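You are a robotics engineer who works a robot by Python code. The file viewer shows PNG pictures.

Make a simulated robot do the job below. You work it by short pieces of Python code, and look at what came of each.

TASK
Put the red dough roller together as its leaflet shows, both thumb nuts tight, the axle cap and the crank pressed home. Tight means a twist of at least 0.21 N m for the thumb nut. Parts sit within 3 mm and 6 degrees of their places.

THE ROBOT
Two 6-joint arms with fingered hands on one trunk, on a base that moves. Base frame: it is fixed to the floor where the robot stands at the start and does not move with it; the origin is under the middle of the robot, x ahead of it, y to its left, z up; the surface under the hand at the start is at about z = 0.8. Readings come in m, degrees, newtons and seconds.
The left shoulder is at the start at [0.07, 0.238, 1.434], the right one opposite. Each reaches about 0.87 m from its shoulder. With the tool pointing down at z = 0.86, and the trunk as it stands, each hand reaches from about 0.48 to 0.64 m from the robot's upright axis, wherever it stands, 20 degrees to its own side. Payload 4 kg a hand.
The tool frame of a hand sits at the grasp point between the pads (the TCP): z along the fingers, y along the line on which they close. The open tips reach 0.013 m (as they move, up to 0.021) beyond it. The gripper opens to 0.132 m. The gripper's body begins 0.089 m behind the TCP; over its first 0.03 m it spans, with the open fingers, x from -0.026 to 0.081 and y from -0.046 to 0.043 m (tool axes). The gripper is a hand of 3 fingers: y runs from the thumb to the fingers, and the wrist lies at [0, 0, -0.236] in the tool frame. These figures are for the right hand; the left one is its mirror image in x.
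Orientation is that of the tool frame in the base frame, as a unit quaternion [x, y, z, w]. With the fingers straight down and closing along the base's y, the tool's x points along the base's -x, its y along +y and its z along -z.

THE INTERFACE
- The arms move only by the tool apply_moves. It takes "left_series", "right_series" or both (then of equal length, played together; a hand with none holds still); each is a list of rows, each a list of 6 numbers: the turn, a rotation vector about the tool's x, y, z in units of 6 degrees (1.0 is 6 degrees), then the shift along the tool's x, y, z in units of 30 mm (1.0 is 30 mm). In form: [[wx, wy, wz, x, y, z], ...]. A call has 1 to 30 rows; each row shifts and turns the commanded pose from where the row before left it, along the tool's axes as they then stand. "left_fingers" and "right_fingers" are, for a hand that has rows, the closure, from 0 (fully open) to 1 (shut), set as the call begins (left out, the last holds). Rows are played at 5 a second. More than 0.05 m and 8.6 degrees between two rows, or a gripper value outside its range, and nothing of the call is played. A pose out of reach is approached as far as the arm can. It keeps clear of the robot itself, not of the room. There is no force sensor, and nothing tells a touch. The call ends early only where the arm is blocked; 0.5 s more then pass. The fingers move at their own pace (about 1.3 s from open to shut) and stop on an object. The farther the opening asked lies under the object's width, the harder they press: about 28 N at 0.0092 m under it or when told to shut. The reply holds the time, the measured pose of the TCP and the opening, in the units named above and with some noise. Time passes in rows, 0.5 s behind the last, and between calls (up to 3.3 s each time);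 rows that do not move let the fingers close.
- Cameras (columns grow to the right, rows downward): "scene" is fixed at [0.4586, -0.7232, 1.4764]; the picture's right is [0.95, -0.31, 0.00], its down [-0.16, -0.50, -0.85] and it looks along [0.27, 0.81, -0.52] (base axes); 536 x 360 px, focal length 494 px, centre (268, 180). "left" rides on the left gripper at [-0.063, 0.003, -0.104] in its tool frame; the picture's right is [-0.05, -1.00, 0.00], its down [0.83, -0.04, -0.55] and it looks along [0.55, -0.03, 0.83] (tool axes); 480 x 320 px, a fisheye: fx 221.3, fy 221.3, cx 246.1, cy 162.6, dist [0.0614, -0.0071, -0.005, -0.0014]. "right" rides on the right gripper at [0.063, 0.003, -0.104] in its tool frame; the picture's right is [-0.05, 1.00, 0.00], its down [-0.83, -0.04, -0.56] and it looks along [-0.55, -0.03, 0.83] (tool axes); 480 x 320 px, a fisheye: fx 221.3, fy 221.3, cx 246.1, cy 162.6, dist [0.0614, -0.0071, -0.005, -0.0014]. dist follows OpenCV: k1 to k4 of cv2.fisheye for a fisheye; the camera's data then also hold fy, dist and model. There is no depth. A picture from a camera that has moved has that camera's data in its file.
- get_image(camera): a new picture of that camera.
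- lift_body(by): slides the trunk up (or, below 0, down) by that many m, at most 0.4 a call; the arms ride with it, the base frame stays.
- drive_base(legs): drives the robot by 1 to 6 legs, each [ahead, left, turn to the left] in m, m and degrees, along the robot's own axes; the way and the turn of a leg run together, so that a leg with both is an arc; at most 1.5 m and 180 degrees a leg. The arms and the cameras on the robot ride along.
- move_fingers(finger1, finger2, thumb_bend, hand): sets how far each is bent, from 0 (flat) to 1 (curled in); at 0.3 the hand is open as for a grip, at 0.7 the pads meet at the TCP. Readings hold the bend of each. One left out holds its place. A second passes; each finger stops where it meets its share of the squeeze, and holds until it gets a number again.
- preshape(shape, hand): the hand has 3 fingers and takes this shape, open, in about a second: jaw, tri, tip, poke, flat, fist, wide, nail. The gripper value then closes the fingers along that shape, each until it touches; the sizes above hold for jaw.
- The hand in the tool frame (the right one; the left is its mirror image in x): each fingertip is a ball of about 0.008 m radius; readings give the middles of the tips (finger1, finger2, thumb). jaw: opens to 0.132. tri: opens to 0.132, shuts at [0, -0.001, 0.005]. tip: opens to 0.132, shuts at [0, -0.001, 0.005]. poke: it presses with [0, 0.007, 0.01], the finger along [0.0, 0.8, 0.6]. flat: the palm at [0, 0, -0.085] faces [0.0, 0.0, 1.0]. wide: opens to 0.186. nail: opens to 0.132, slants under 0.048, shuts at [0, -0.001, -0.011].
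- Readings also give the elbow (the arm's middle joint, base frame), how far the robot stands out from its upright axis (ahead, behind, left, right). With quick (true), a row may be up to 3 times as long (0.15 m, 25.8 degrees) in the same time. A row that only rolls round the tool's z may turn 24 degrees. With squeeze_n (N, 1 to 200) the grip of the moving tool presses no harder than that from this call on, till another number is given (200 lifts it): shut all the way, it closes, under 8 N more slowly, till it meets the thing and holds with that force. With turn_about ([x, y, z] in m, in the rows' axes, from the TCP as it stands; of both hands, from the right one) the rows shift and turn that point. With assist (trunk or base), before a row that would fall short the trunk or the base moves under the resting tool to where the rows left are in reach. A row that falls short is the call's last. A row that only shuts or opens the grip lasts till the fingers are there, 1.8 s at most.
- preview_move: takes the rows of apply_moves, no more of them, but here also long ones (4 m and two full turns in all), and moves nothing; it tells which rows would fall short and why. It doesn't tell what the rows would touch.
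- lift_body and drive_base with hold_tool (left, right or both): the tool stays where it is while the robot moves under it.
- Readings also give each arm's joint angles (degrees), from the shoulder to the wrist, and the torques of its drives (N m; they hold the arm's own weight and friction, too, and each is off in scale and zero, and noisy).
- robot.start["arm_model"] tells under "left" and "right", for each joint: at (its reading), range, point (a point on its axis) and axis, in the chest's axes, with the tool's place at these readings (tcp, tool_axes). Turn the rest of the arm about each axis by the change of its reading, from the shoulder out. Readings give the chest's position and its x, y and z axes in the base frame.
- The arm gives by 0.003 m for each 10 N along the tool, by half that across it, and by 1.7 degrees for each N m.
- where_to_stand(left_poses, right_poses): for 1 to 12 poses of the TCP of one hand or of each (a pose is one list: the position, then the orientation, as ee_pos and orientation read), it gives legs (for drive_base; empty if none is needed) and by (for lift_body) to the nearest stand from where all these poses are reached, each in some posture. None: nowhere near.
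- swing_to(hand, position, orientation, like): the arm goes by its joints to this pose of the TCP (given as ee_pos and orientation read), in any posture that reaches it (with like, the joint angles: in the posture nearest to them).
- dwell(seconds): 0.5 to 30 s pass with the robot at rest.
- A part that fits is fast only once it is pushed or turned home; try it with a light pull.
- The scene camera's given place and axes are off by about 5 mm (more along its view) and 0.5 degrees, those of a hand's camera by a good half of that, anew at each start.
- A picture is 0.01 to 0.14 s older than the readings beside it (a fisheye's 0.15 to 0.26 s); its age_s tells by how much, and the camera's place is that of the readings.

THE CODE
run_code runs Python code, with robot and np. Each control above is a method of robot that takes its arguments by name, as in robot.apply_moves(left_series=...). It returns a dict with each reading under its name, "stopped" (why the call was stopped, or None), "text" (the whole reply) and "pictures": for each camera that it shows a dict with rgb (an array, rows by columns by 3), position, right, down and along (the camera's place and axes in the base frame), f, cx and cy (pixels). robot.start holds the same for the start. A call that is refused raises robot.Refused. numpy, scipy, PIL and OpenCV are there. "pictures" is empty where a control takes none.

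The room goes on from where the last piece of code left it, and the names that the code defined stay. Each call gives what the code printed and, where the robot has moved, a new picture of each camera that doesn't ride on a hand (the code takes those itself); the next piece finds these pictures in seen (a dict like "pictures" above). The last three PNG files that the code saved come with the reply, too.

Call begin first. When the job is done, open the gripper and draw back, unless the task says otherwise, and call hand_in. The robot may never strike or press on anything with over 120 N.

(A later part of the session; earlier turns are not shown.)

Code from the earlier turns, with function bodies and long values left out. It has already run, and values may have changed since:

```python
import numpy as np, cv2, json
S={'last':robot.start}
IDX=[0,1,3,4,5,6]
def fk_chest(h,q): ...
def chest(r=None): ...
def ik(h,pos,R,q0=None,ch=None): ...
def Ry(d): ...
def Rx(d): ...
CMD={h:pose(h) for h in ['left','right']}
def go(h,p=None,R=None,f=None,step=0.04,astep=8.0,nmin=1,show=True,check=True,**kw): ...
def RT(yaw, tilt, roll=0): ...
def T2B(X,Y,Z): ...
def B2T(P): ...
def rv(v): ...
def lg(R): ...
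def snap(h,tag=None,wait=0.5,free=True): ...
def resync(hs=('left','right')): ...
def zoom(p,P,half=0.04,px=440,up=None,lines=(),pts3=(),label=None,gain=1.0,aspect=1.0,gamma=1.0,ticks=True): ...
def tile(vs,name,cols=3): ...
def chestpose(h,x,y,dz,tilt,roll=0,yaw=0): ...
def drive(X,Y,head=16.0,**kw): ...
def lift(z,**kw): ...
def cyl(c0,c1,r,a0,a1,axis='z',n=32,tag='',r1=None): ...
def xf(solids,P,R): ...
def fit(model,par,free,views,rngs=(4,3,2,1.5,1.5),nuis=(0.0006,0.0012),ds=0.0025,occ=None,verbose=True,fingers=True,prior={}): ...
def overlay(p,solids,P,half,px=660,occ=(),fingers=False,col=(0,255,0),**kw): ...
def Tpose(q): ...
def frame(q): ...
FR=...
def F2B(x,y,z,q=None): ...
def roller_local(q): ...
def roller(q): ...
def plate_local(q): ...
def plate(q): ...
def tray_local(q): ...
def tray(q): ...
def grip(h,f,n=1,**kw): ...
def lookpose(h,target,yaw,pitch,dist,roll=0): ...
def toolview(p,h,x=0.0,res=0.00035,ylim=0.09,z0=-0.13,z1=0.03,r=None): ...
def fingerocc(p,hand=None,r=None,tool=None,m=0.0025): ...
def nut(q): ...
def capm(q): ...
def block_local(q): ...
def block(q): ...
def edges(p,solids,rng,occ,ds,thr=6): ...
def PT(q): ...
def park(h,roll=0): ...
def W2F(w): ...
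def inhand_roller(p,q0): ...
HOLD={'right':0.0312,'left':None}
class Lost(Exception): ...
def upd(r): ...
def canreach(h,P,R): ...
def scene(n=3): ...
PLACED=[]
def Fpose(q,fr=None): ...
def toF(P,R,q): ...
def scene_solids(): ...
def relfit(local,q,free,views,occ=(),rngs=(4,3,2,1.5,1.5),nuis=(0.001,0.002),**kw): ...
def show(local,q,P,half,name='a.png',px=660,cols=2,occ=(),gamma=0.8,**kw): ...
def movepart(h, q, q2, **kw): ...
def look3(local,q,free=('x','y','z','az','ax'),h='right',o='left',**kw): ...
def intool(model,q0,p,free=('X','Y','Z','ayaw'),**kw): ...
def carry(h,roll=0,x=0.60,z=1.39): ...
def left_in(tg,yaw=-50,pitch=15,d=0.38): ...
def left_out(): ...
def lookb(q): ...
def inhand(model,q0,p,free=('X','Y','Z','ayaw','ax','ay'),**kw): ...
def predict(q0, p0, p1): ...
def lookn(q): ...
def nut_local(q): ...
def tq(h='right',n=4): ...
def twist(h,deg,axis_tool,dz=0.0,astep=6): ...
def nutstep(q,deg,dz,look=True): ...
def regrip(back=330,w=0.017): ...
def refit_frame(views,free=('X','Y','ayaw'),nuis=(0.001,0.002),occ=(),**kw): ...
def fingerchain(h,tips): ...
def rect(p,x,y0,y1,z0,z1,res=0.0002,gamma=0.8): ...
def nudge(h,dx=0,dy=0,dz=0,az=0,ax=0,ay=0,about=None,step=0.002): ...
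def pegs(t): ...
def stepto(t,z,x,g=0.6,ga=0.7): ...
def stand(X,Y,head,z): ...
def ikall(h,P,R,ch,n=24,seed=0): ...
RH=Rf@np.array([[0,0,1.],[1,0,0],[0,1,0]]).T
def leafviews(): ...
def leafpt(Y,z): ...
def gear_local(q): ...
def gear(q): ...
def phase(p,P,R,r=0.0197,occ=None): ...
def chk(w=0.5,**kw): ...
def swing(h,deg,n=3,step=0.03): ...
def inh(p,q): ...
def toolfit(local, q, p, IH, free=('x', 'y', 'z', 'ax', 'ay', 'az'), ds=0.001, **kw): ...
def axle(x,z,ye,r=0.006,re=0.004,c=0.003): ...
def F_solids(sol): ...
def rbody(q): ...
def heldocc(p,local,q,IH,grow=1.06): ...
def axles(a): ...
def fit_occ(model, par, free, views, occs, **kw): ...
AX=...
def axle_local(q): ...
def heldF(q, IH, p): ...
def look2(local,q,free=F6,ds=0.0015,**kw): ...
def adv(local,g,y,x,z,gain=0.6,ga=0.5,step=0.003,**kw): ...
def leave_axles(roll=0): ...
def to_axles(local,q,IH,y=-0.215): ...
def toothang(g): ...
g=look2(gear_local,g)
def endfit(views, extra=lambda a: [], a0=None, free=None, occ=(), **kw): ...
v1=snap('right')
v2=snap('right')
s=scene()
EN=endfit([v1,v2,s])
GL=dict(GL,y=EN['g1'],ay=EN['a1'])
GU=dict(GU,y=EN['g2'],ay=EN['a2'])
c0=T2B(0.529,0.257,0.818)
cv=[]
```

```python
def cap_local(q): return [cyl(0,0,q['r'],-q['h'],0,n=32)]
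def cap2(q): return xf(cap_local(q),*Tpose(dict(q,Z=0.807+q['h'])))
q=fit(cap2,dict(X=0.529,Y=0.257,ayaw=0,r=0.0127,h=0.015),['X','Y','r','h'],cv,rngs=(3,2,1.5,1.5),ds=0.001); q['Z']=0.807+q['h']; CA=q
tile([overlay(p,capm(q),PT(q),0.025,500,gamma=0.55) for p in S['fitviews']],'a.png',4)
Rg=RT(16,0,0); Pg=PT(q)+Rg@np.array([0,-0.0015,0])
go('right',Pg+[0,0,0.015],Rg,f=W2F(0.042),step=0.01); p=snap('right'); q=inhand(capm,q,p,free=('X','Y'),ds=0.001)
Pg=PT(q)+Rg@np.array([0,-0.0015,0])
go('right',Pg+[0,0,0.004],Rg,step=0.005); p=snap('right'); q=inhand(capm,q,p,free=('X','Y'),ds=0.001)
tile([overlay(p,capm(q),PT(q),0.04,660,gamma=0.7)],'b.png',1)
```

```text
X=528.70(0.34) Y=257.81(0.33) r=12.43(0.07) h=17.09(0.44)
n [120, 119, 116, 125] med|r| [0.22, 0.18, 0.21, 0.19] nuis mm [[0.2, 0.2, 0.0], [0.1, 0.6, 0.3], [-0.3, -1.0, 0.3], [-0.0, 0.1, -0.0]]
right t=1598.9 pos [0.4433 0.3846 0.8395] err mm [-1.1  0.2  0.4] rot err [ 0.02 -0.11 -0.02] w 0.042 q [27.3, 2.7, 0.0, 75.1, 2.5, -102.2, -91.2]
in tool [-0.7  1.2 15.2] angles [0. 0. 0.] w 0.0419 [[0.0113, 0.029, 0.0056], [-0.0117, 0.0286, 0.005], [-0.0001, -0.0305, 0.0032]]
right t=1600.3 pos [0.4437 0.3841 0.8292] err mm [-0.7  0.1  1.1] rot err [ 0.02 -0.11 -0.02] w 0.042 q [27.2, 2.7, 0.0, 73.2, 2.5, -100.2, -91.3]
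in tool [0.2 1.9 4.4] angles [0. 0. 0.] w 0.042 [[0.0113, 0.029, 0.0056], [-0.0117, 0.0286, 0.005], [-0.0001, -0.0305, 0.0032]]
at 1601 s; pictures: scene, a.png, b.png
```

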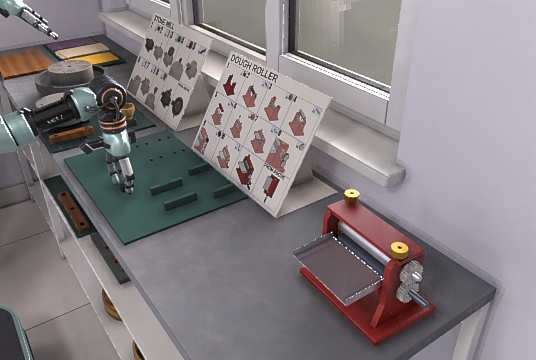

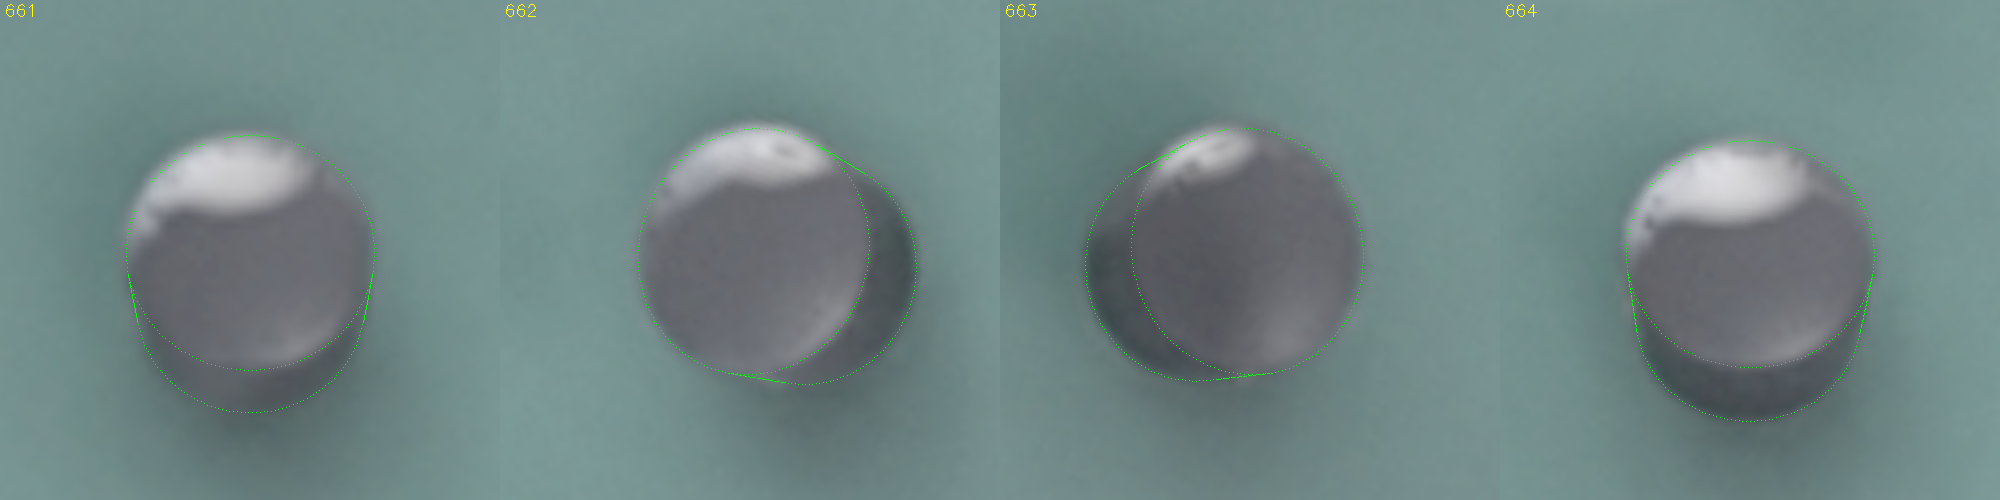

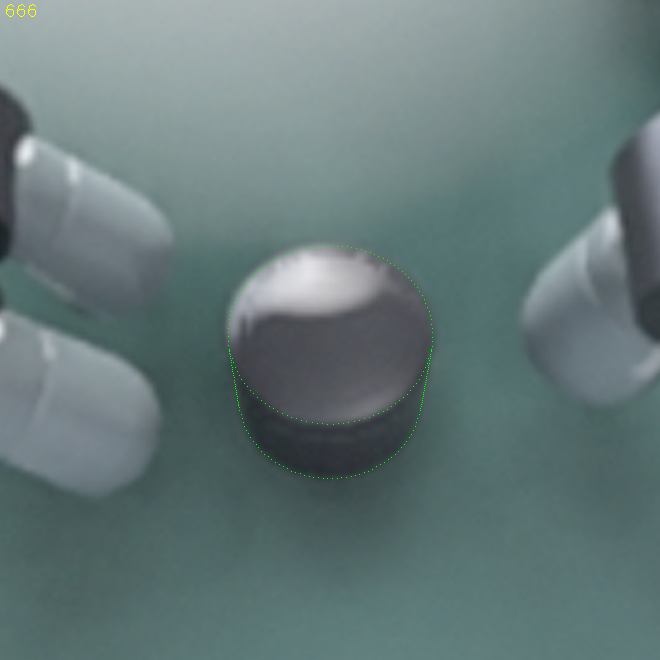

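```python
Pc,Rc=CMD['right']; go('right',Pc+Rc@np.array([0.0002,0,0.0055]),step=0.002)
p=snap('right',free=False); q=inhand(capm,q,p,free=('X','Y'),ds=0.001)
r=grip('right',W2F(0.009),6); print(r['right_gripper_width'],r['right_fingertips'])
p1=snap('right',free=False); q1=inhand(capm,q,p1,free=('X','Y','Z','ax','ay'),ds=0.001,rngs=(5,4,3,2,1.5,1.5))
resync(['right']); Pc,Rc=CMD['right']; go('right',Pc+[0,0,0.006],step=0.003)
ps=[p1]; qs=[q1]; MODEL=capm
for i in range(3): chk(1.5,free=('X','Y','Z','ax','ay'))
tile([overlay(ps[i],capm(qs[i]),PT(qs[i]),0.035,660,gamma=0.6) for i in (0,-1)],'a.png',2)
```

```text
right t=1601.6 pos [0.4449 0.3832 0.8237] err mm [ 0.8 -0.9  1. ] rot err [-0.    0.01 -0.  ] w 0.042 q [27.2, 2.8, 0.0, 72.4, 2.6, -99.4, -91.3]
in tool [-0.4  2.9  0.2] angles [0. 0. 0.] w 0.042 [[0.0113, 0.029, 0.0056], [-0.0117, 0.0286, 0.005], [-0.0001, -0.0305, 0.0032]]
0.0165 [[0.0124, 0.0161, 0.0054], [-0.0122, 0.0154, 0.0054], [0.0001, -0.0147, 0.0035]]
in tool [-0.9  4.2  0.6] angles [ 0.   0.1 -0.1] w 0.0165 [[0.0124, 0.0161, 0.0054], [-0.0122, 0.0154, 0.0054], [0.0001, -0.0147, 0.0035]]
right t=1605.5 pos [0.4448 0.383  0.8291] err mm [-0.3 -0.4 -0.7] rot err [-0.  0.  0.] w 0.0165 q [27.2, 2.8, 0.0, 73.3, 2.5, -100.4, -91.3]
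in tool [-1.1  4.2  0.9] angles [ 0.02  0.22 -0.2 ] w 0.0167 [[0.0124, 0.0161, 0.0054], [-0.0114, 0.0159, 0.0037], [0.0001, -0.0147, 0.0035]]
   T [0.531  0.2598 0.8279]
in tool [-1.6  3.8  1.8] angles [ 0.02  0.26 -0.29] w 0.0167 [[0.0124, 0.0161, 0.0054], [-0.0114, 0.0159, 0.0037], [0.0001, -0.0147, 0.0035]]
   T [0.5315 0.2595 0.8271]
in tool [-1.4  3.8  1.4] angles [ 0.02  0.32 -0.33] w 0.0167 [[0.0124, 0.0161, 0.0054], [-0.0114, 0.0159, 0.0037], [0.0001, -0.0147, 0.0035]]
   T [0.5313 0.2595 0.8274]
at 1610 s; pictures: scene, a.png
```

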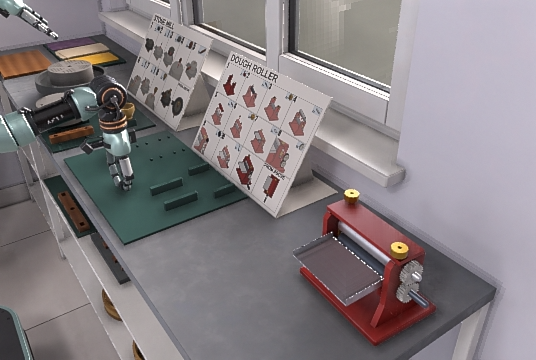

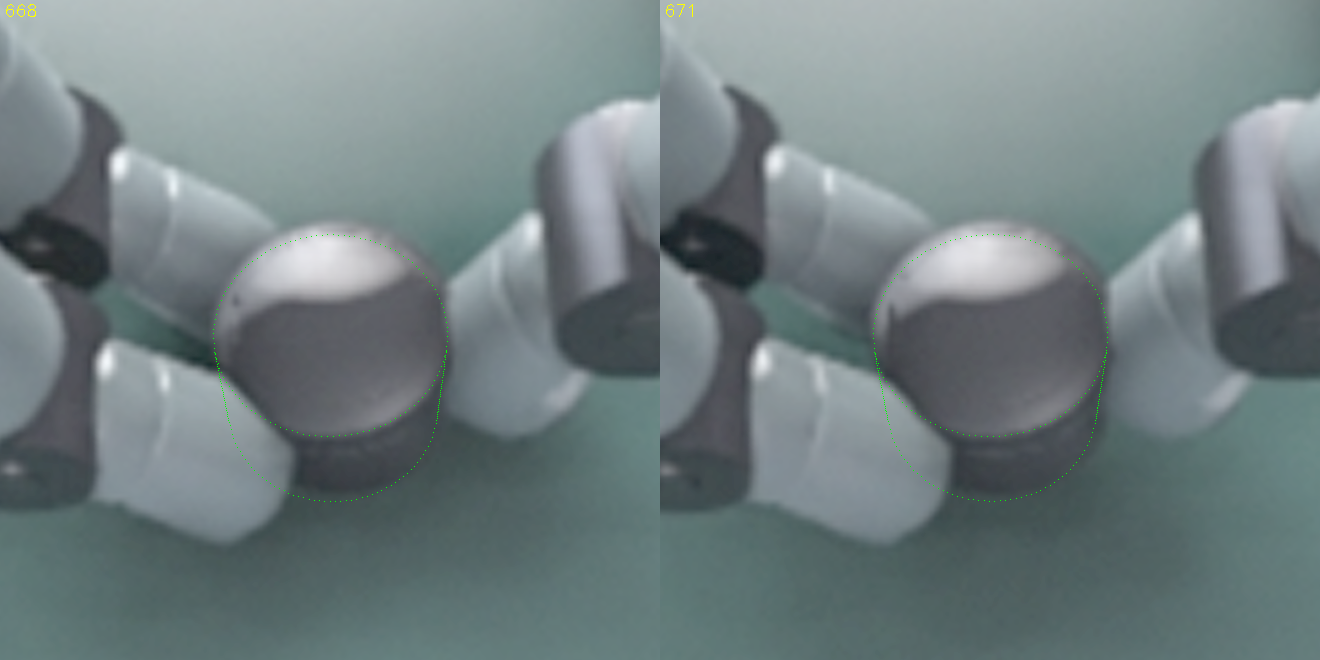

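```python
HOLD['right']=0.016
IH=(np.array([0.0003,0.004,-0.0013]),np.diag([1.,-1,-1]))
vs=[]
for p in (ps[0],ps[-1]):
    I=toolfit(cap_local,CA,p,IH,free=('x','y','z','ax','ay'),rngs=(1.5,1.2,1),prior={'x':0.0005,'ax':0.05,'ay':0.05}); P,R=p['tool']
    vs.append(overlay(p,xf(cap_local(CA),P+R@I[0],R@I[1]),P+R@I[0],0.03,600,gamma=0.6))
Pc,Rc=CMD['right']; go('right',Pc+[0,0,0.04],step=0.008); p=snap('right',wait=3)
I=toolfit(cap_local,CA,p,IH,free=('x','y','z','ax','ay'),rngs=(1.5,1.2,1),prior={'x':0.0005,'ax':0.05,'ay':0.05}); P,R=p['tool']
vs.append(overlay(p,xf(cap_local(CA),P+R@I[0],R@I[1]),P+R@I[0],0.03,600,gamma=0.6)); tile(vs,'a.png',3)
```

```text
in tool [ 0.1  4.1 -1.2] axis tilt (x,y) deg [ 1.32 -0.97] w 0.0165 [[0.0124, 0.0161, 0.0054], [-0.0122, 0.0154, 0.0054], [0.0001, -0.0147, 0.0035]]
in tool [ 0.1  4.  -1.3] axis tilt (x,y) deg [ 1.63 -0.17] w 0.0167 [[0.0124, 0.0161, 0.0054], [-0.0114, 0.0159, 0.0037], [0.0001, -0.0147, 0.0035]]
right t=1611.5 pos [0.4454 0.3828 0.8695] err mm [-0.1 -1.   0.4] rot err [-0.02 -0.06  0.02] w 0.0169 q [28.5, 3.1, 0.0, 78.7, 2.8, -106.9, -91.1]
in tool [ 0.1  4.1 -1.4] axis tilt (x,y) deg [1.24 0.56] w 0.0169 [[0.0121, 0.0152, 0.0051], [-0.0114, 0.0159, 0.0037], [0.0001, -0.0147, 0.0035]]
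at 1614 s; pictures: scene, a.png
```

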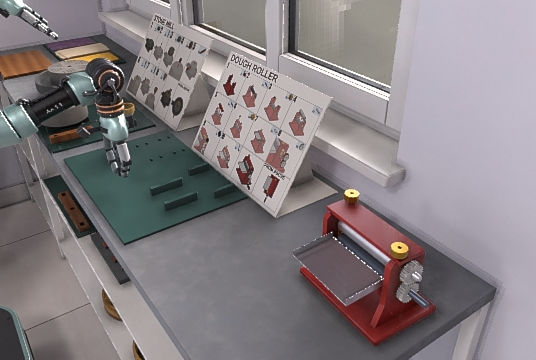

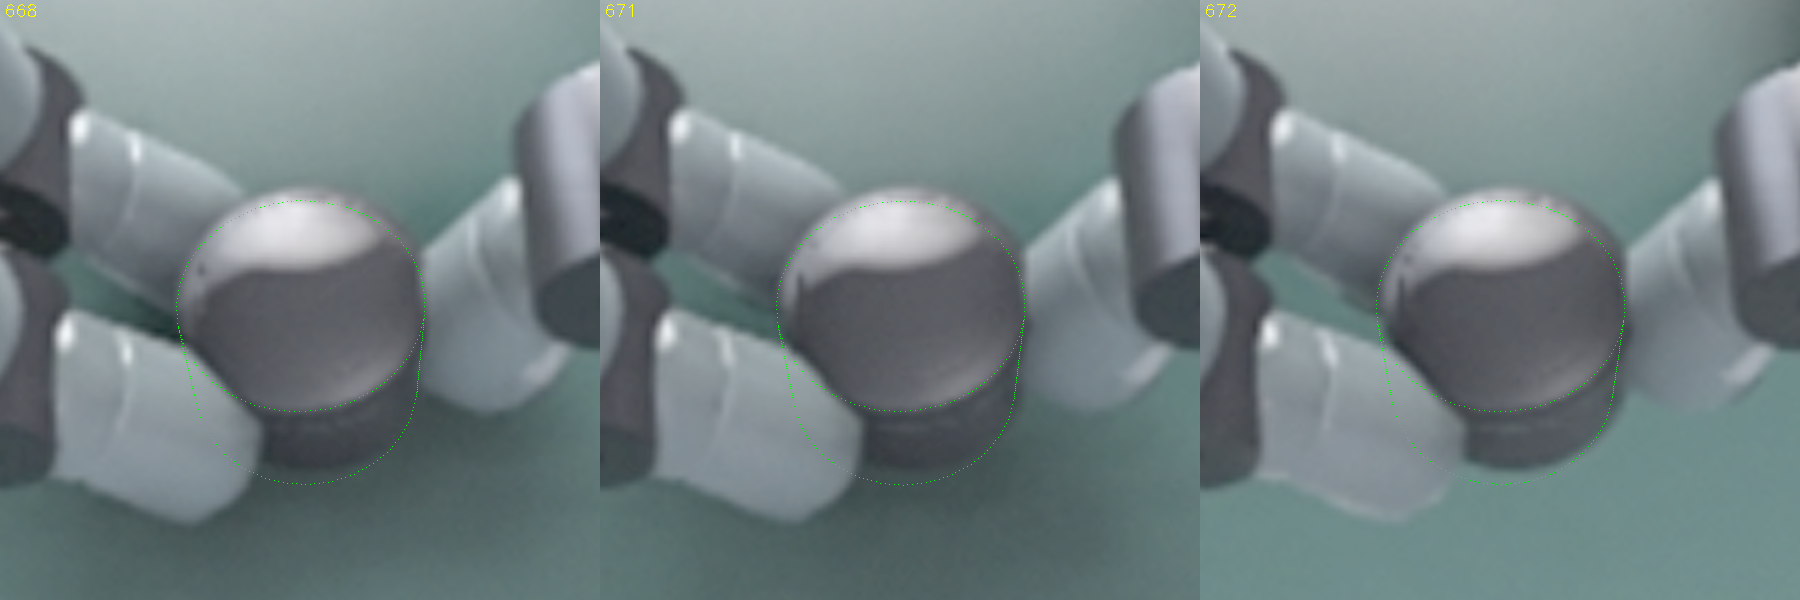

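```python
vs=[]
for tl in (4,8):
    IH0=(np.array([0.0005,0.0038,-0.0013]),Ry(-tl)@np.diag([1.,-1,-1]))
    I=toolfit(cap_local,CA,p,IH0,free=('x','y','z','ax','ay'),rngs=(3,2,1.5,1.2,1),prior={'x':0.002,'z':0.002,'ax':0.1,'ay':0.1}); P,R=p['tool']
    vs.append(overlay(p,xf(cap_local(CA),P+R@I[0],R@I[1]),P+R@I[0],0.03,600,gamma=0.6))
    print(I[1][:,2])
tile(vs,'a.png',2)
```

```text
in tool [-0.7  4.  -0.1] axis tilt (x,y) deg [-0.04  0.53] w 0.0169 [[0.0121, 0.0152, 0.0051], [-0.0114, 0.0159, 0.0037], [0.0001, -0.0147, 0.0035]]
[ 0.0008 -0.0092 -1.    ]
in tool [-0.1  3.5 -2.2] axis tilt (x,y) deg [-3.45 -4.39] w 0.0169 [[0.0121, 0.0152, 0.0051], [-0.0114, 0.0159, 0.0037], [0.0001, -0.0147, 0.0035]]
[ 0.0602  0.0766 -0.9952]
at 1614 s; pictures: a.png
```

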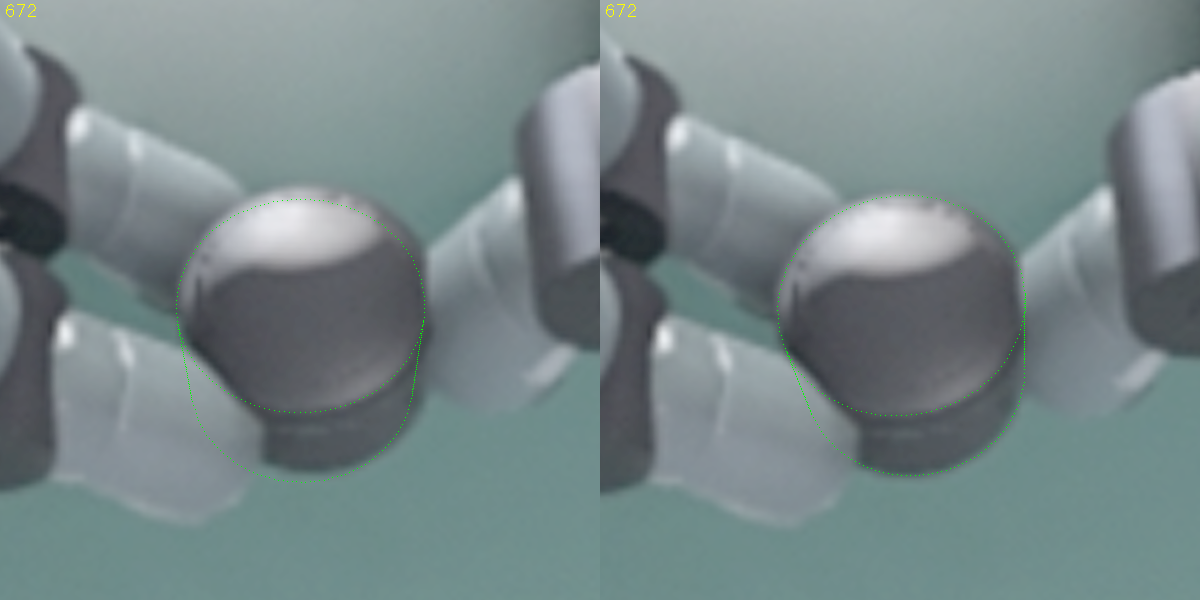

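```python
IH=I
capkw=dict(free=('x','y','z','ax','ay'),rngs=(1.5,1.2,1),prior={'x':0.001,'z':0.001,'ax':0.05,'ay':0.05})
lift(1.39); drive(-0.02,-0.15,16)
p=snap('right'); IH=toolfit(cap_local,CA,p,IH,**capkw)
go('left',*chestpose('left',0.58,0.36,-0.12,55),show=False)
go('right',*chestpose('right',0.58,-0.26,-0.44,0,45),astep=6,show=False); go('right',*chestpose('right',0.58,-0.26,-0.44,0,90),astep=6,show=False)
swing('right',90)
p=snap('right'); IH=toolfit(cap_local,CA,p,IH,**capkw)
P,R=p['tool']; Pc_=P+R@np.array([0,0.003,0.013]); print(B2T(Pc_))
for yaw,pitch,d,roll in ((-74,10,0.21,0),(-74,35,0.21,0),(-50,15,0.21,0),(-74,55,0.21,0)):
    Pl,Rl=lookpose('left',Pc_,yaw,pitch,d,roll); print(yaw,pitch,np.round(B2T(Pl),3),np.round(B2T(Pl-Rl[:,2]*0.236),3),canreach('left',Pl,Rl),np.round(ik('left',Pl,Rl)[0]))
```

```text
[] [-0.1629, 0.4841, 1.3875]
[]
base T [-0.021  -0.1531  0.    ] 15.7 stands [0.6, 0.265, 0.391, 0.319] t 1619.9
in tool [-0.3  2.3 -2. ] axis tilt (x,y) deg [-2.54 -2.99] w 0.0158 [[0.0123, 0.0147, 0.0045], [-0.0119, 0.0161, 0.004], [-0.0002, -0.0157, 0.0039]]
right t=1630.4 pos [ 0.5831 -0.0207  1.1852] err mm [-1.1 -1.   2. ] rot err [-0.1   0.28  0.11] w 0.0161 q [31.9, 2.9, 0.0, 73.2, 92.9, -91.0, 15.3]
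in tool [ 0.9  3.  -2.8] axis tilt (x,y) deg [-5.7  -1.63] w 0.0161 [[0.0119, 0.0148, 0.0053], [-0.0119, 0.0161, 0.004], [0.0001, -0.0146, 0.0049]]
[ 0.5612 -0.1579  1.1828]
-74 10 [ 0.56  -0.064  1.206] [0.558 0.152 1.111] every row is in reach [ 33.   7.   0.  58. 120. -93.  -1.]
-74 35 [ 0.561 -0.083  1.244] [0.558 0.153 1.248] every row is in reach [ 36.   9.   0.  77.  97. -92.  20.]
-50 15 [ 0.523 -0.075  1.214] [0.43  0.128 1.138] every row is in reach [  8.   8.   0.  99. 111. -61.   5.]
-74 55 [ 0.561 -0.108  1.266] [0.558 0.112 1.351] every row is in reach [  44.    3.    0.   84.   76. -103.   33.]
at 1631 s; pictures: scene
```

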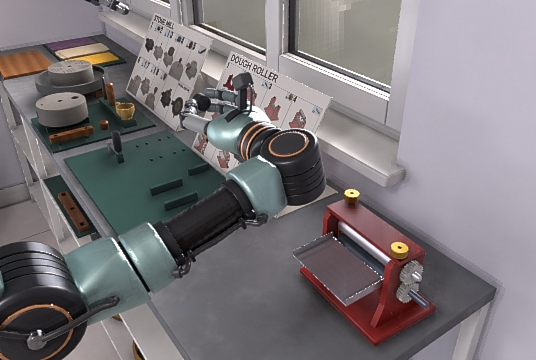

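```python
lv=[]
for yaw,pitch,d,roll in ((-74,8,0.21,0),(-45,15,0.21,0),(-74,55,0.21,0)):
    go('left',*lookpose('left',Pc_,yaw,pitch,d,roll),step=0.03); lv.append(snap('left'))
p=snap('right'); s=scene()
go('left',*lookpose('left',Pc_,-74,35,0.33,0),show=False); go('left',*chestpose('left',0.58,0.32,-0.08,60),show=False)
P,R=p['tool']; sol=xf(cap_local(CA),P+R@IH[0],R@IH[1])
tile([zoom(v,Pc_,0.028,600,gamma=0.5) for v in lv]+[overlay(v,sol,Pc_,0.028,600,gamma=0.5) for v in lv],'a.png',3)
```

```text
left t=1634.6 pos [0.5588 0.0835 1.2028] err mm [ 1.  -0.3 -0.1] rot err [ 0.11 -0.18  0.03] w 0.1319 q [32.0, 6.5, 0.0, 57.6, 121.4, -93.3, -2.5]
left t=1636.4 pos [0.5186 0.0586 1.214 ] err mm [-0.4  0.7 -0.3] rot err [ 0.09  0.12 -0.08] w 0.1319 q [3.1, 6.0, 0.0, 104.6, 107.3, -56.1, 5.7]
left t=1638.8 pos [0.571  0.0391 1.2641] err mm [ 0.9 -1.6 -1.5] rot err [0.05 0.24 0.08] w 0.1319 q [43.9, 3.1, 0.0, 85.0, 76.0, -103.3, 33.7]
at 1645 s; pictures: scene, a.png
```

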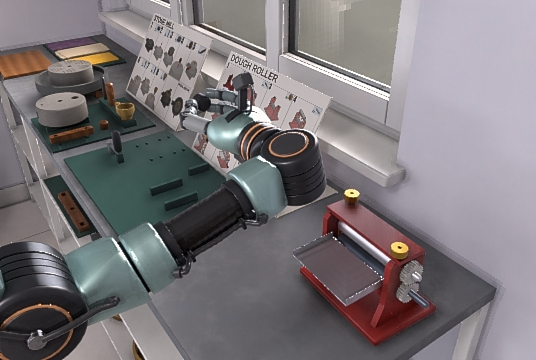

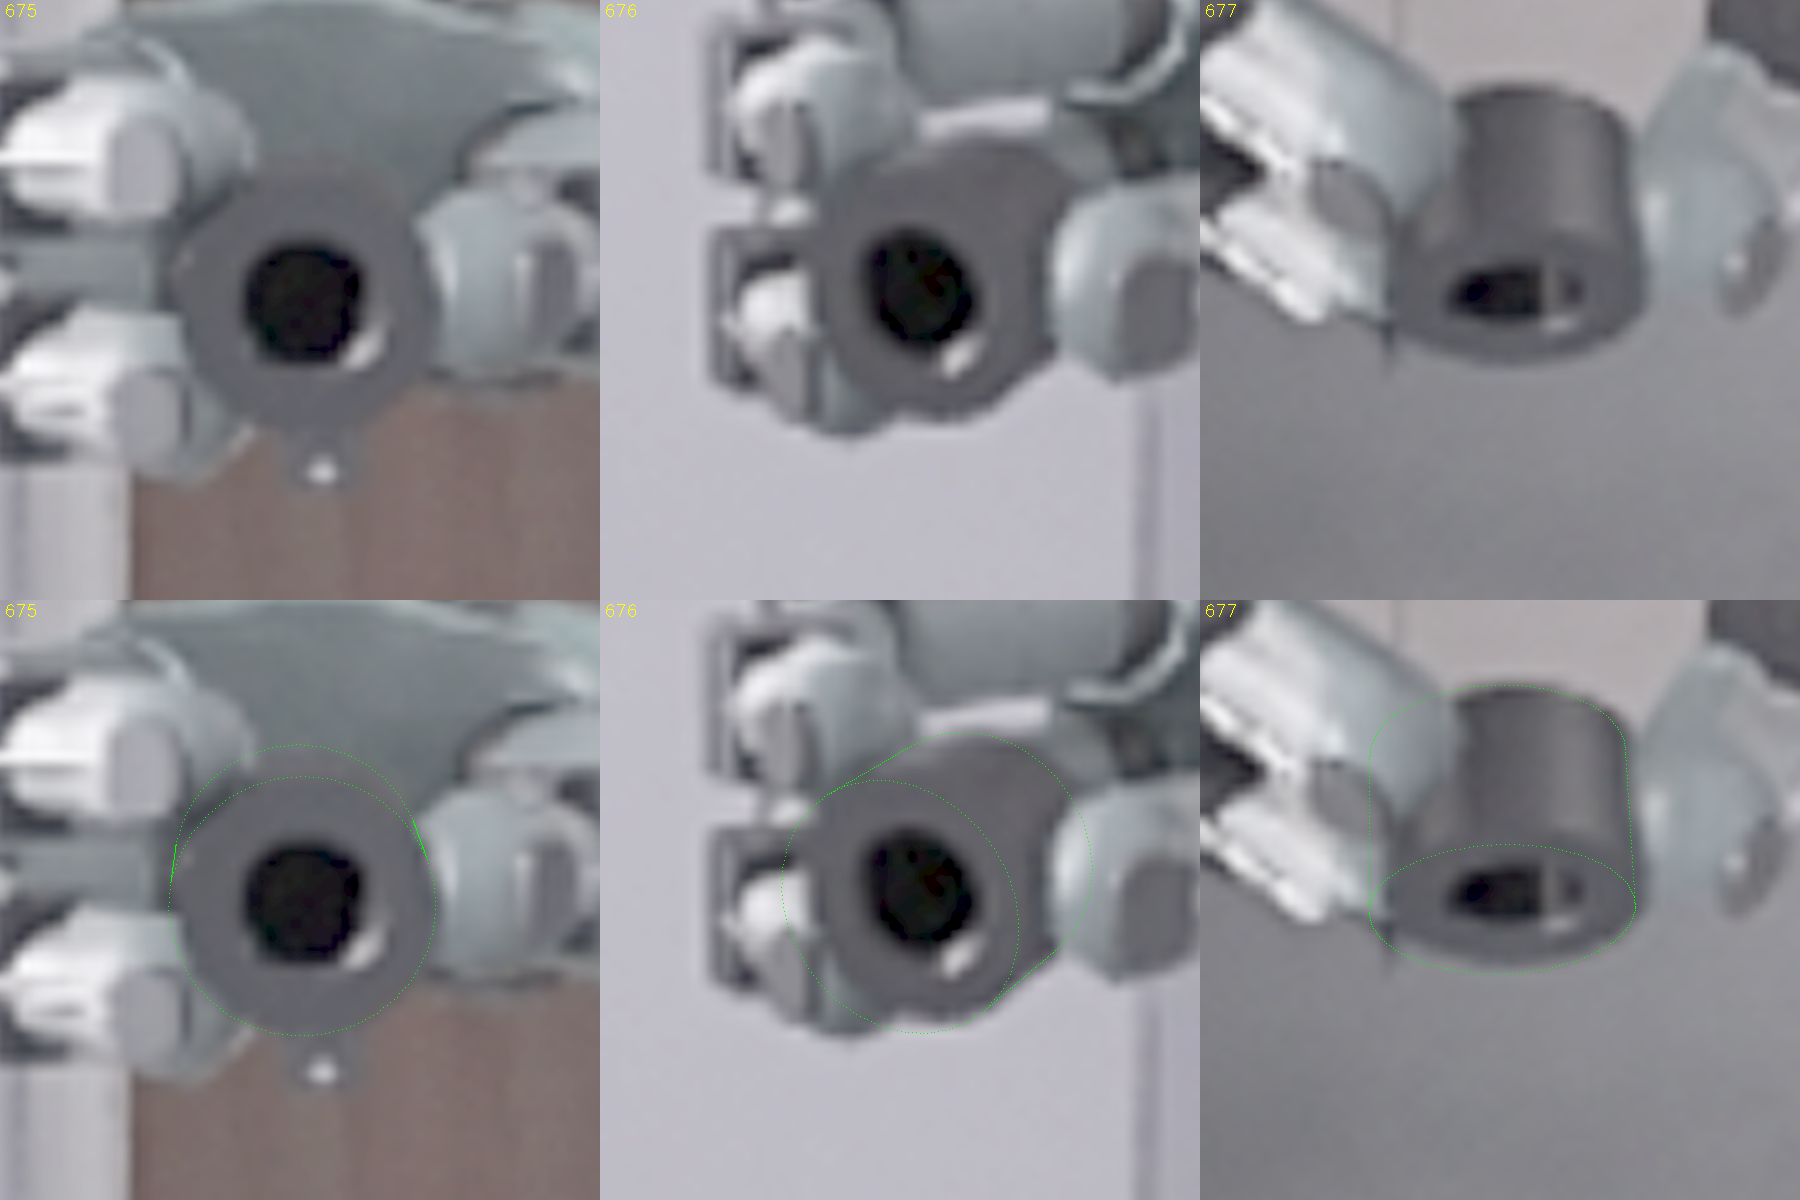

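```python
def cap_local(q): return [cyl(0,0,q['r'],-q['h'],0,n=32),cyl(0,0,0.0058,-q['h']+0.001,-q['h']-1e-5,n=16,tag='hole2')] if q.get('hole') else [cyl(0,0,q['r'],-q['h'],0,n=32)]
P,R=p['tool']
def pose_(q): return P+R@(IH[0]+np.array([q['x'],q['y'],q['z']])), R@rv([q['ax'],q['ay'],0])@IH[1]
def capholes(q):
    Pq,Rq=pose_(q); ring=xf([cyl(0,0,0.0059,q['h']-0.003,q['h']+1e-5,n=16,tag='hole')],Pq,Rq@Rx(180))
    return xf(cap_local(q),Pq,Rq)+ring
fo=fingerocc(p,m=0.001)
q=dict(CA,x=0,y=0,z=0,ax=0,ay=0)
q=fit(capholes,q,['x','y','z','ax','ay','h'],[p]+lv,rngs=(2.5,2,1.5,1.2,1),nuis=(0.002,0.001),ds=0.001,occ=fo,prior={'h':0.0007})
Pq,Rq=pose_(q); print('axis tilt',np.degrees(-(R.T@Rq)[:2,2]))
tile([overlay(v,capholes(q),Pc_,0.028,500,gamma=0.5,occ=fo) for v in S['fitviews']],'a.png',4)
IH=(IH[0],R.T@Rq); IH=toolfit(cap_local,CA,p,IH,free=('x','y','z'),rngs=(2,1.5,1.2,1),prior={'x':0.001,'z':0.001}); hq=q['h']
```

```text
x=0.60(1.10) y=-0.93(1.04) z=0.24(1.28) ax=-0.20(0.79) ay=0.93(0.66) h=16.01(0.33)
n [51, 96, 92, 99] med|r| [0.18, 0.28, 0.32, 0.22] nuis mm [[-1.4, 1.4, -0.4], [0.0, -1.5, 0.6], [1.1, -0.1, -0.4], [0.3, 0.1, 0.1]]
axis tilt [-4.7746 -1.4272]
in tool [ 1.   3.1 -3.3] axis tilt (x,y) deg [-4.77 -1.43] w 0.0161 [[0.0119, 0.0148, 0.0053], [-0.0119, 0.0161, 0.004], [0.0001, -0.0146, 0.0049]]
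at 1645 s; pictures: a.png
```

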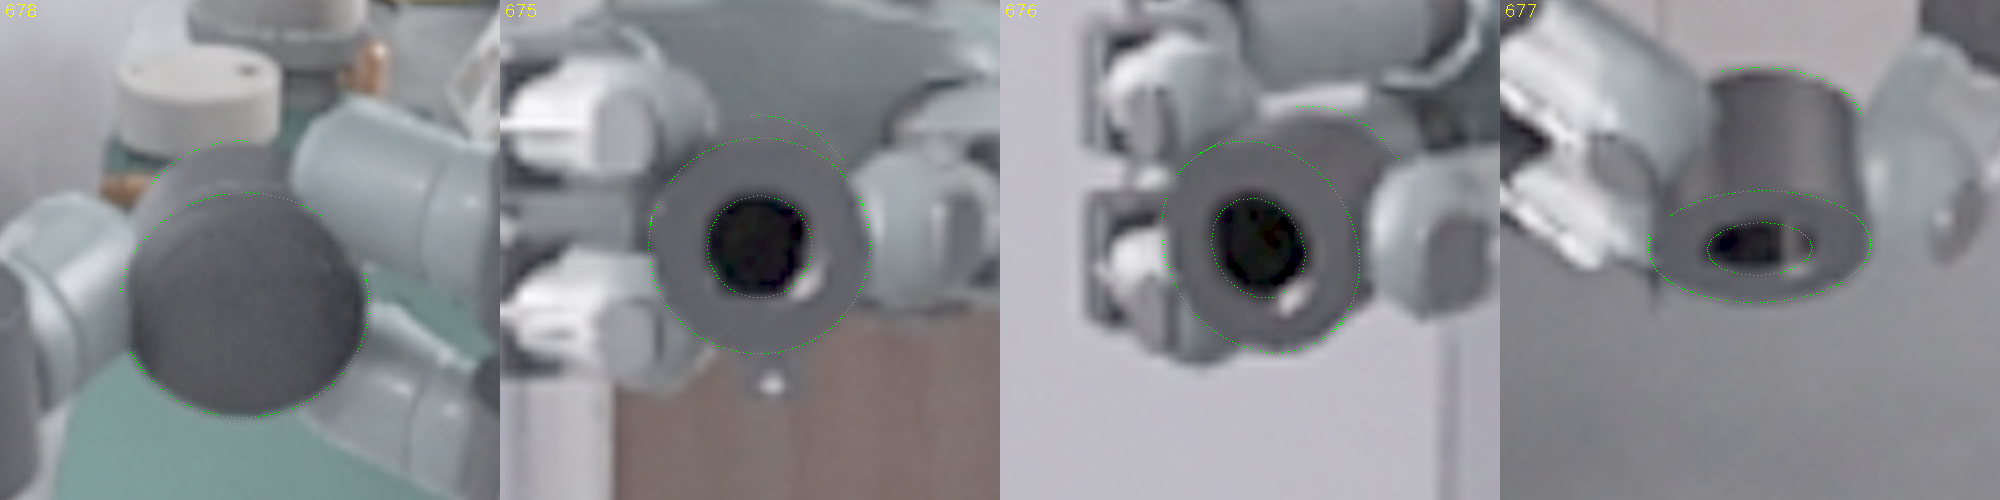

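```python
CA=dict(CA,h=0.0165)
drive(-0.03,-0.44,16); drive(0.15,-0.44,16)
Pc,Rc=CMD['right']; go('right',F2B(-0.02,-0.215,Pc[2]-0.02),RH,step=0.02)
lift(1.15)
p=snap('right'); IH=toolfit(cap_local,CA,p,IH,**dict(capkw,prior={'x':0.001,'z':0.001,'ax':0.02,'ay':0.02}))
c=heldF(CA,IH,p); CF=('x','y','z','az','ax'); ckw=dict(free=CF,prior={'az':0.015,'ax':0.015},rngs=(3,2,1.5,1.5),ds=0.0012)
c=look2(cap_local,c,**ckw)
c=movepart('right',c,dict(c,x=AX['x2'],z=AX['z2'],y=-0.165,az=0,ax=0),step=0.012); c=look2(cap_local,c,**ckw)
c=adv(cap_local,c,-0.140,AX['x2'],AX['z2'],gain=1,step=0.006,**ckw)
show(cap_local,c,F2B(0,-0.125,0.92),0.04,occ=S['fo'],gamma=0.6)
```

```text
[]
base T [-0.0357 -0.4384  0.    ] 15.6 stands [0.636, 0.265, 0.516, 0.301] t 1647.7
[]
base T [ 0.1585 -0.4442  0.    ] 15.8 stands [0.636, 0.27, 0.517, 0.301] t 1650.0
right t=1652.0 pos [ 0.8792 -0.3352  1.1622] err mm [-0.1  1.  -0.8] rot err [-0.09  0.28  0.26] w 0.016 q [37.0, 12.8, 0.0, 59.1, 100.9, -95.2, 6.7]
[] [0.2694, -0.3862, 1.1505]
in tool [ 1.4  3.2 -3.5] axis tilt (x,y) deg [-4.92 -1.5 ] w 0.016 [[0.0119, 0.0148, 0.0053], [-0.0119, 0.0161, 0.004], [0.0001, -0.0146, 0.0049]]
w 0.016 lag mm (frame) [ 0.4  0.6 -0.3]
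x=-17.54(0.17) y=-217.12(0.28) z=924.85(0.26) az=1.86(0.73) ax=-4.87(0.64)
n [2017, 3970] med|r| [0.36, 0.3] nuis mm [[-0.4, -1.8, -0.3], [-0.8, -1.9, 1.5]]
right t=1658.2 pos [ 0.8852 -0.2784  0.9229] err mm [ 1.6  0.3 -1.1] rot err [-0.05 -0.32 -0.16] w 0.016 q [38.9, 6.3, 0.0, 53.2, 99.8, -90.3, 2.1]
w 0.016 lag mm (frame) [ 1.6  0.3 -1.4]
x=1.29(0.16) y=-163.98(0.29) z=924.33(0.24) az=-0.16(0.74) ax=-0.12(0.65)
n [1902, 3877] med|r| [0.41, 0.29] nuis mm [[-1.3, -0.4, 0.9], [-0.5, -1.9, 1.5]]
w 0.016 lag mm (frame) [ 1.2 -0.7  0.1]
x=1.05(0.15) y=-140.38(0.34) z=924.90(0.27) az=0.10(0.76) ax=0.11(0.71)
n [1842, 3692] med|r| [0.44, 0.29] nuis mm [[-0.4, 0.2, -0.1], [-0.5, -1.8, 1.5]]
at 1660 s; pictures: scene, a.png
```

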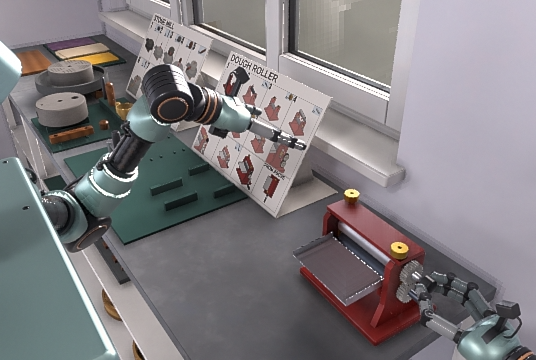

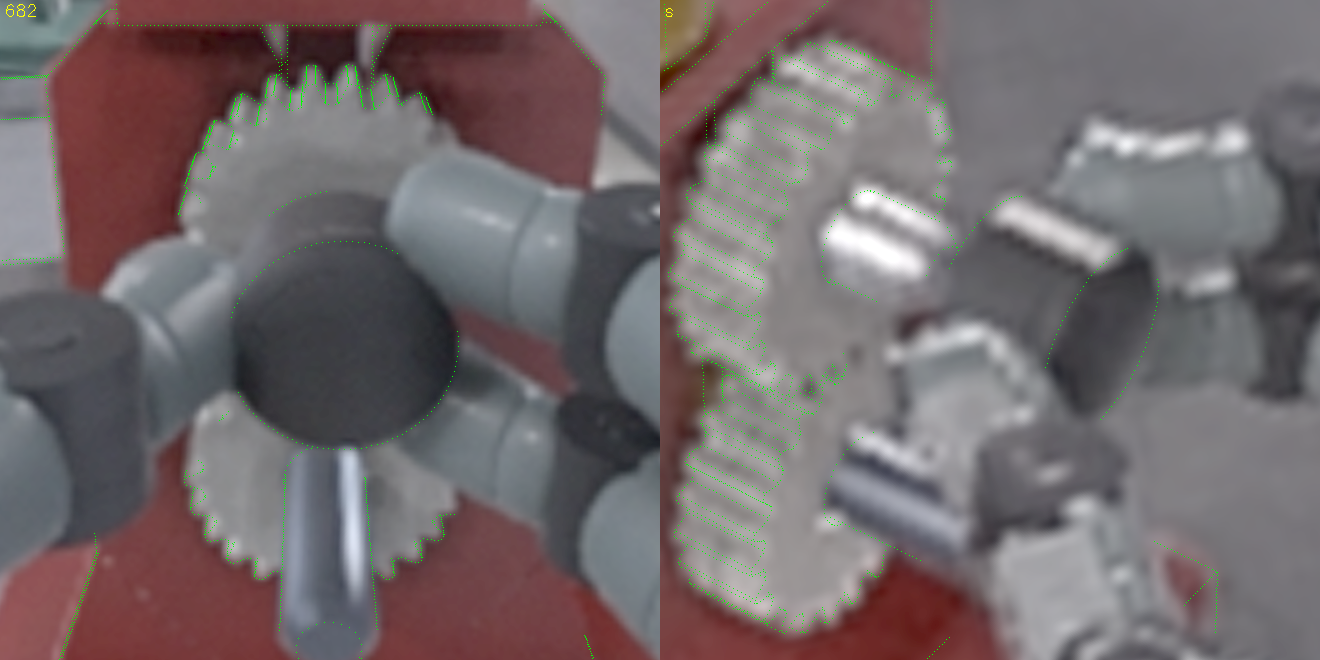

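```python
def Jac(h,q):
    cp,cR=chest(); p0,R0_,_=fk_chest(h,q); J=[]
    for i in IDX:
        dq=np.zeros(7); dq[i]=0.01; p1,R1,_=fk_chest(h,np.array(q)+dq)
        J.append(np.r_[cR@(p1-p0),cR@lg(R1@R0_.T)]/np.radians(0.01))
    return np.array(J).T
TQ=[]
def rec(n=3):
    t=tq('right',n); TQ.append((t,np.array(S['last']['right_joint angles']))); d=(t-TQ[0][0])[IDX]
    J=Jac('right',TQ[-1][1]); jy=J[:3].T@Tpose(FR)[1][:,1]
    print('   dtau',np.round(d,2),'arm per N',np.round(jy,2),'Fy from wrist %.1f'%(d[4]/jy[4]))
rec()
for y in (-0.136,-0.133,-0.1305,-0.128,-0.1255):
    c=adv(cap_local,c,y,AX['x2'],AX['z2'],ga=0.0,step=0.0015,**ckw); rec()
    if c['y']<y-0.0015: print('STOP'); break
show(cap_local,c,F2B(0,-0.115,0.92),0.04,occ=S['fo'],gamma=0.6)
```

```text
dtau [0. 0. 0. 0. 0. 0.] arm per N [ 0.01 -0.52  0.02 -0.02 -0.01  0.  ] Fy from wrist -0.0
w 0.016 lag mm (frame) [ 0.9 -1.4  0.7]
x=0.01(0.15) y=-136.74(0.34) z=924.57(0.27) az=0.14(0.76) ax=0.16(0.70)
n [1880, 3671] med|r| [0.44, 0.29] nuis mm [[-1.2, 0.2, -0.7], [-0.6, -1.8, 1.4]]
   dtau [0.12 0.   0.09 0.02 0.   0.  ] arm per N [ 0.01 -0.52  0.02 -0.02 -0.01  0.  ] Fy from wrist -0.0
w 0.0162 lag mm (frame) [ 0.3 -1.2 -0.8]
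x=1.10(0.17) y=-132.57(0.35) z=923.52(0.29) az=0.18(0.77) ax=0.07(0.71)
n [1869, 3637] med|r| [0.41, 0.29] nuis mm [[0.3, 0.2, -0.2], [-0.6, -1.8, 1.4]]
   dtau [-0.05 -0.08 -0.04  0.01  0.   -0.02] arm per N [ 0.01 -0.52  0.01 -0.02 -0.01  0.  ] Fy from wrist -0.5
w 0.0162 lag mm (frame) [ 0.3 -0.6 -0.8]
x=0.54(0.16) y=-130.31(0.35) z=924.43(0.29) az=0.27(0.77) ax=-0.04(0.72)
n [1857, 3588] med|r| [0.43, 0.29] nuis mm [[-0.1, -0.1, 0.5], [-0.5, -1.9, 1.3]]
   dtau [-0.04 -0.05  0.16  0.01 -0.   -0.04] arm per N [ 0.01 -0.52  0.01 -0.02 -0.01  0.  ] Fy from wrist 0.4
w 0.0162 lag mm (frame) [ 0.8 -0.4 -0.1]
x=0.11(0.16) y=-128.50(0.36) z=924.41(0.28) az=0.14(0.77) ax=-0.03(0.70)
n [1818, 3562] med|r| [0.46, 0.29] nuis mm [[-0.7, -0.4, -0.6], [-0.6, -1.9, 1.4]]
   dtau [-0.38 -0.14 -0.18 -0.09 -0.03 -0.02] arm per N [ 0.01 -0.52  0.01 -0.02 -0.01  0.  ] Fy from wrist 4.1
w 0.0162 lag mm (frame) [ 0.8 -1.1 -0.7]
x=0.88(0.19) y=-124.70(0.36) z=924.34(0.30) az=0.23(0.77) ax=-0.09(0.73)
n [1848, 3518] med|r| [0.42, 0.29] nuis mm [[-0.3, 0.0, 0.7], [-0.5, -1.9, 1.5]]
   dtau [ 0.03 -0.4   0.01  0.02 -0.   -0.01] arm per N [ 0.01 -0.52  0.01 -0.02 -0.01  0.  ] Fy from wrist 0.4
at 1676 s; pictures: scene, a.png
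```

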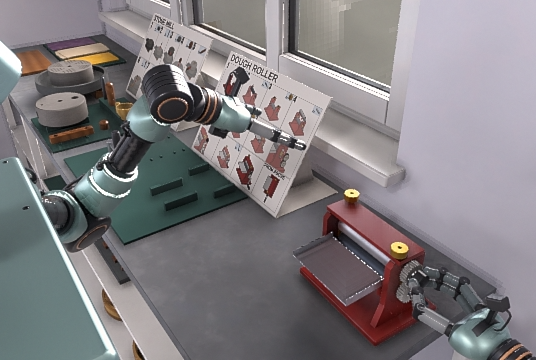

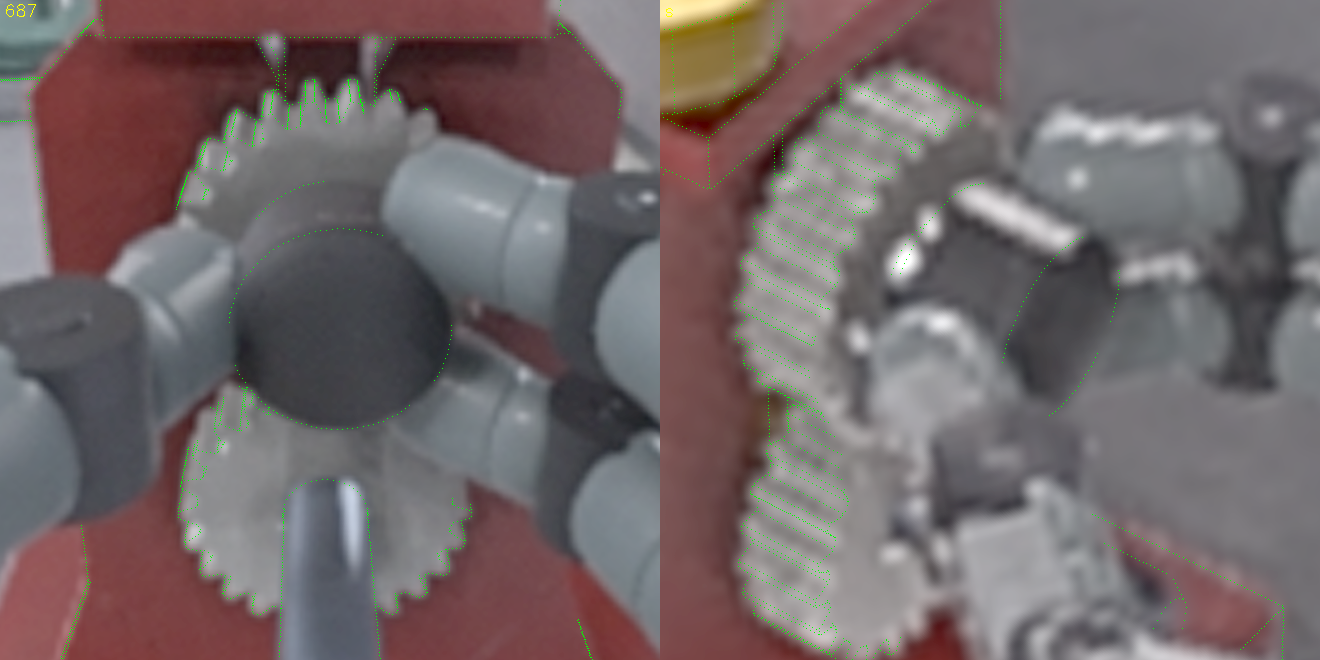

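```python
def rec(n=3):
    t=tq('right',n); TQ.append((t,np.array(S['last']['right_joint angles']))); d=(t-TQ[0][0])[IDX]
    J=Jac('right',TQ[-1][1]); jy=J[:3].T@Tpose(FR)[1][:,1]; F=d[1]/jy[1]
    print('   dtau',np.round(d,2),'Fy %.1f N'%F); return F
for i in range(6):
    nudge('right',dy=1.2); c=look2(cap_local,dict(c,y=c['y']+0.0006),**ckw); F=rec()
    if F>9: break
show(cap_local,c,F2B(0,-0.115,0.92),0.04,occ=S['fo'],gamma=0.6)
```

```text
w 0.0162 lag mm (frame) [ 0.7 -0.5 -0.1]
x=0.92(0.16) y=-123.64(0.36) z=924.18(0.29) az=0.45(0.77) ax=0.05(0.73)
n [1883, 3475] med|r| [0.44, 0.29] nuis mm [[-0.3, -0.3, -0.3], [-0.5, -2.0, 1.4]]
   dtau [ 0.08 -0.5  -0.02 -0.05 -0.   -0.02] Fy 1.0 N
w 0.0162 lag mm (frame) [ 1.4 -0.2  0.1]
x=0.88(0.16) y=-122.92(0.35) z=924.30(0.28) az=0.44(0.77) ax=0.30(0.70)
n [1872, 3451] med|r| [0.44, 0.28] nuis mm [[-0.9, -0.8, -0.7], [-0.6, -2.0, 1.3]]
   dtau [-0.15 -0.56 -0.11 -0.2   0.21 -0.03] Fy 1.1 N
w 0.0163 lag mm (frame) [ 1.2 -1.9  0.1]
x=0.99(0.19) y=-121.99(0.37) z=924.30(0.31) az=0.64(0.78) ax=0.28(0.74)
n [1839, 3474] med|r| [0.41, 0.29] nuis mm [[-0.8, 0.3, -0.4], [-0.6, -2.0, 1.3]]
   dtau [-0.05 -0.68 -0.09 -0.21  0.24 -0.03] Fy 1.3 N
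w 0.0163 lag mm (frame) [ 0.9 -1.3 -0.4]
x=0.81(0.18) y=-120.69(0.39) z=924.06(0.31) az=0.66(0.79) ax=0.35(0.74)
n [1846, 3431] med|r| [0.43, 0.29] nuis mm [[-0.9, 0.1, -0.1], [-0.6, -1.9, 1.3]]
   dtau [-0.43 -1.09 -0.21 -0.21 -0.06 -0.03] Fy 2.1 N
w 0.0163 lag mm (frame) [ 1.2 -1.7  0. ]
x=0.92(0.18) y=-120.41(0.34) z=924.19(0.27) az=0.71(0.77) ax=0.42(0.70)
n [1849, 3420] med|r| [0.44, 0.29] nuis mm [[-0.6, -0.2, -0.7], [-0.5, -2.0, 1.4]]
   dtau [-0.1  -1.73 -0.12 -0.33  0.32 -0.01] Fy 3.3 N
w 0.0162 lag mm (frame) [ 0.5 -3.4  0.2]
x=1.07(0.18) y=-120.08(0.37) z=924.08(0.31) az=0.87(0.78) ax=0.64(0.74)
n [1841, 3413] med|r| [0.41, 0.29] nuis mm [[-0.1, 0.2, -0.3], [-0.5, -1.9, 1.4]]
   dtau [ 0.3  -2.64  0.19 -0.01  0.09 -0.02] Fy 5.1 N
at 1692 s; pictures: scene, a.png
```

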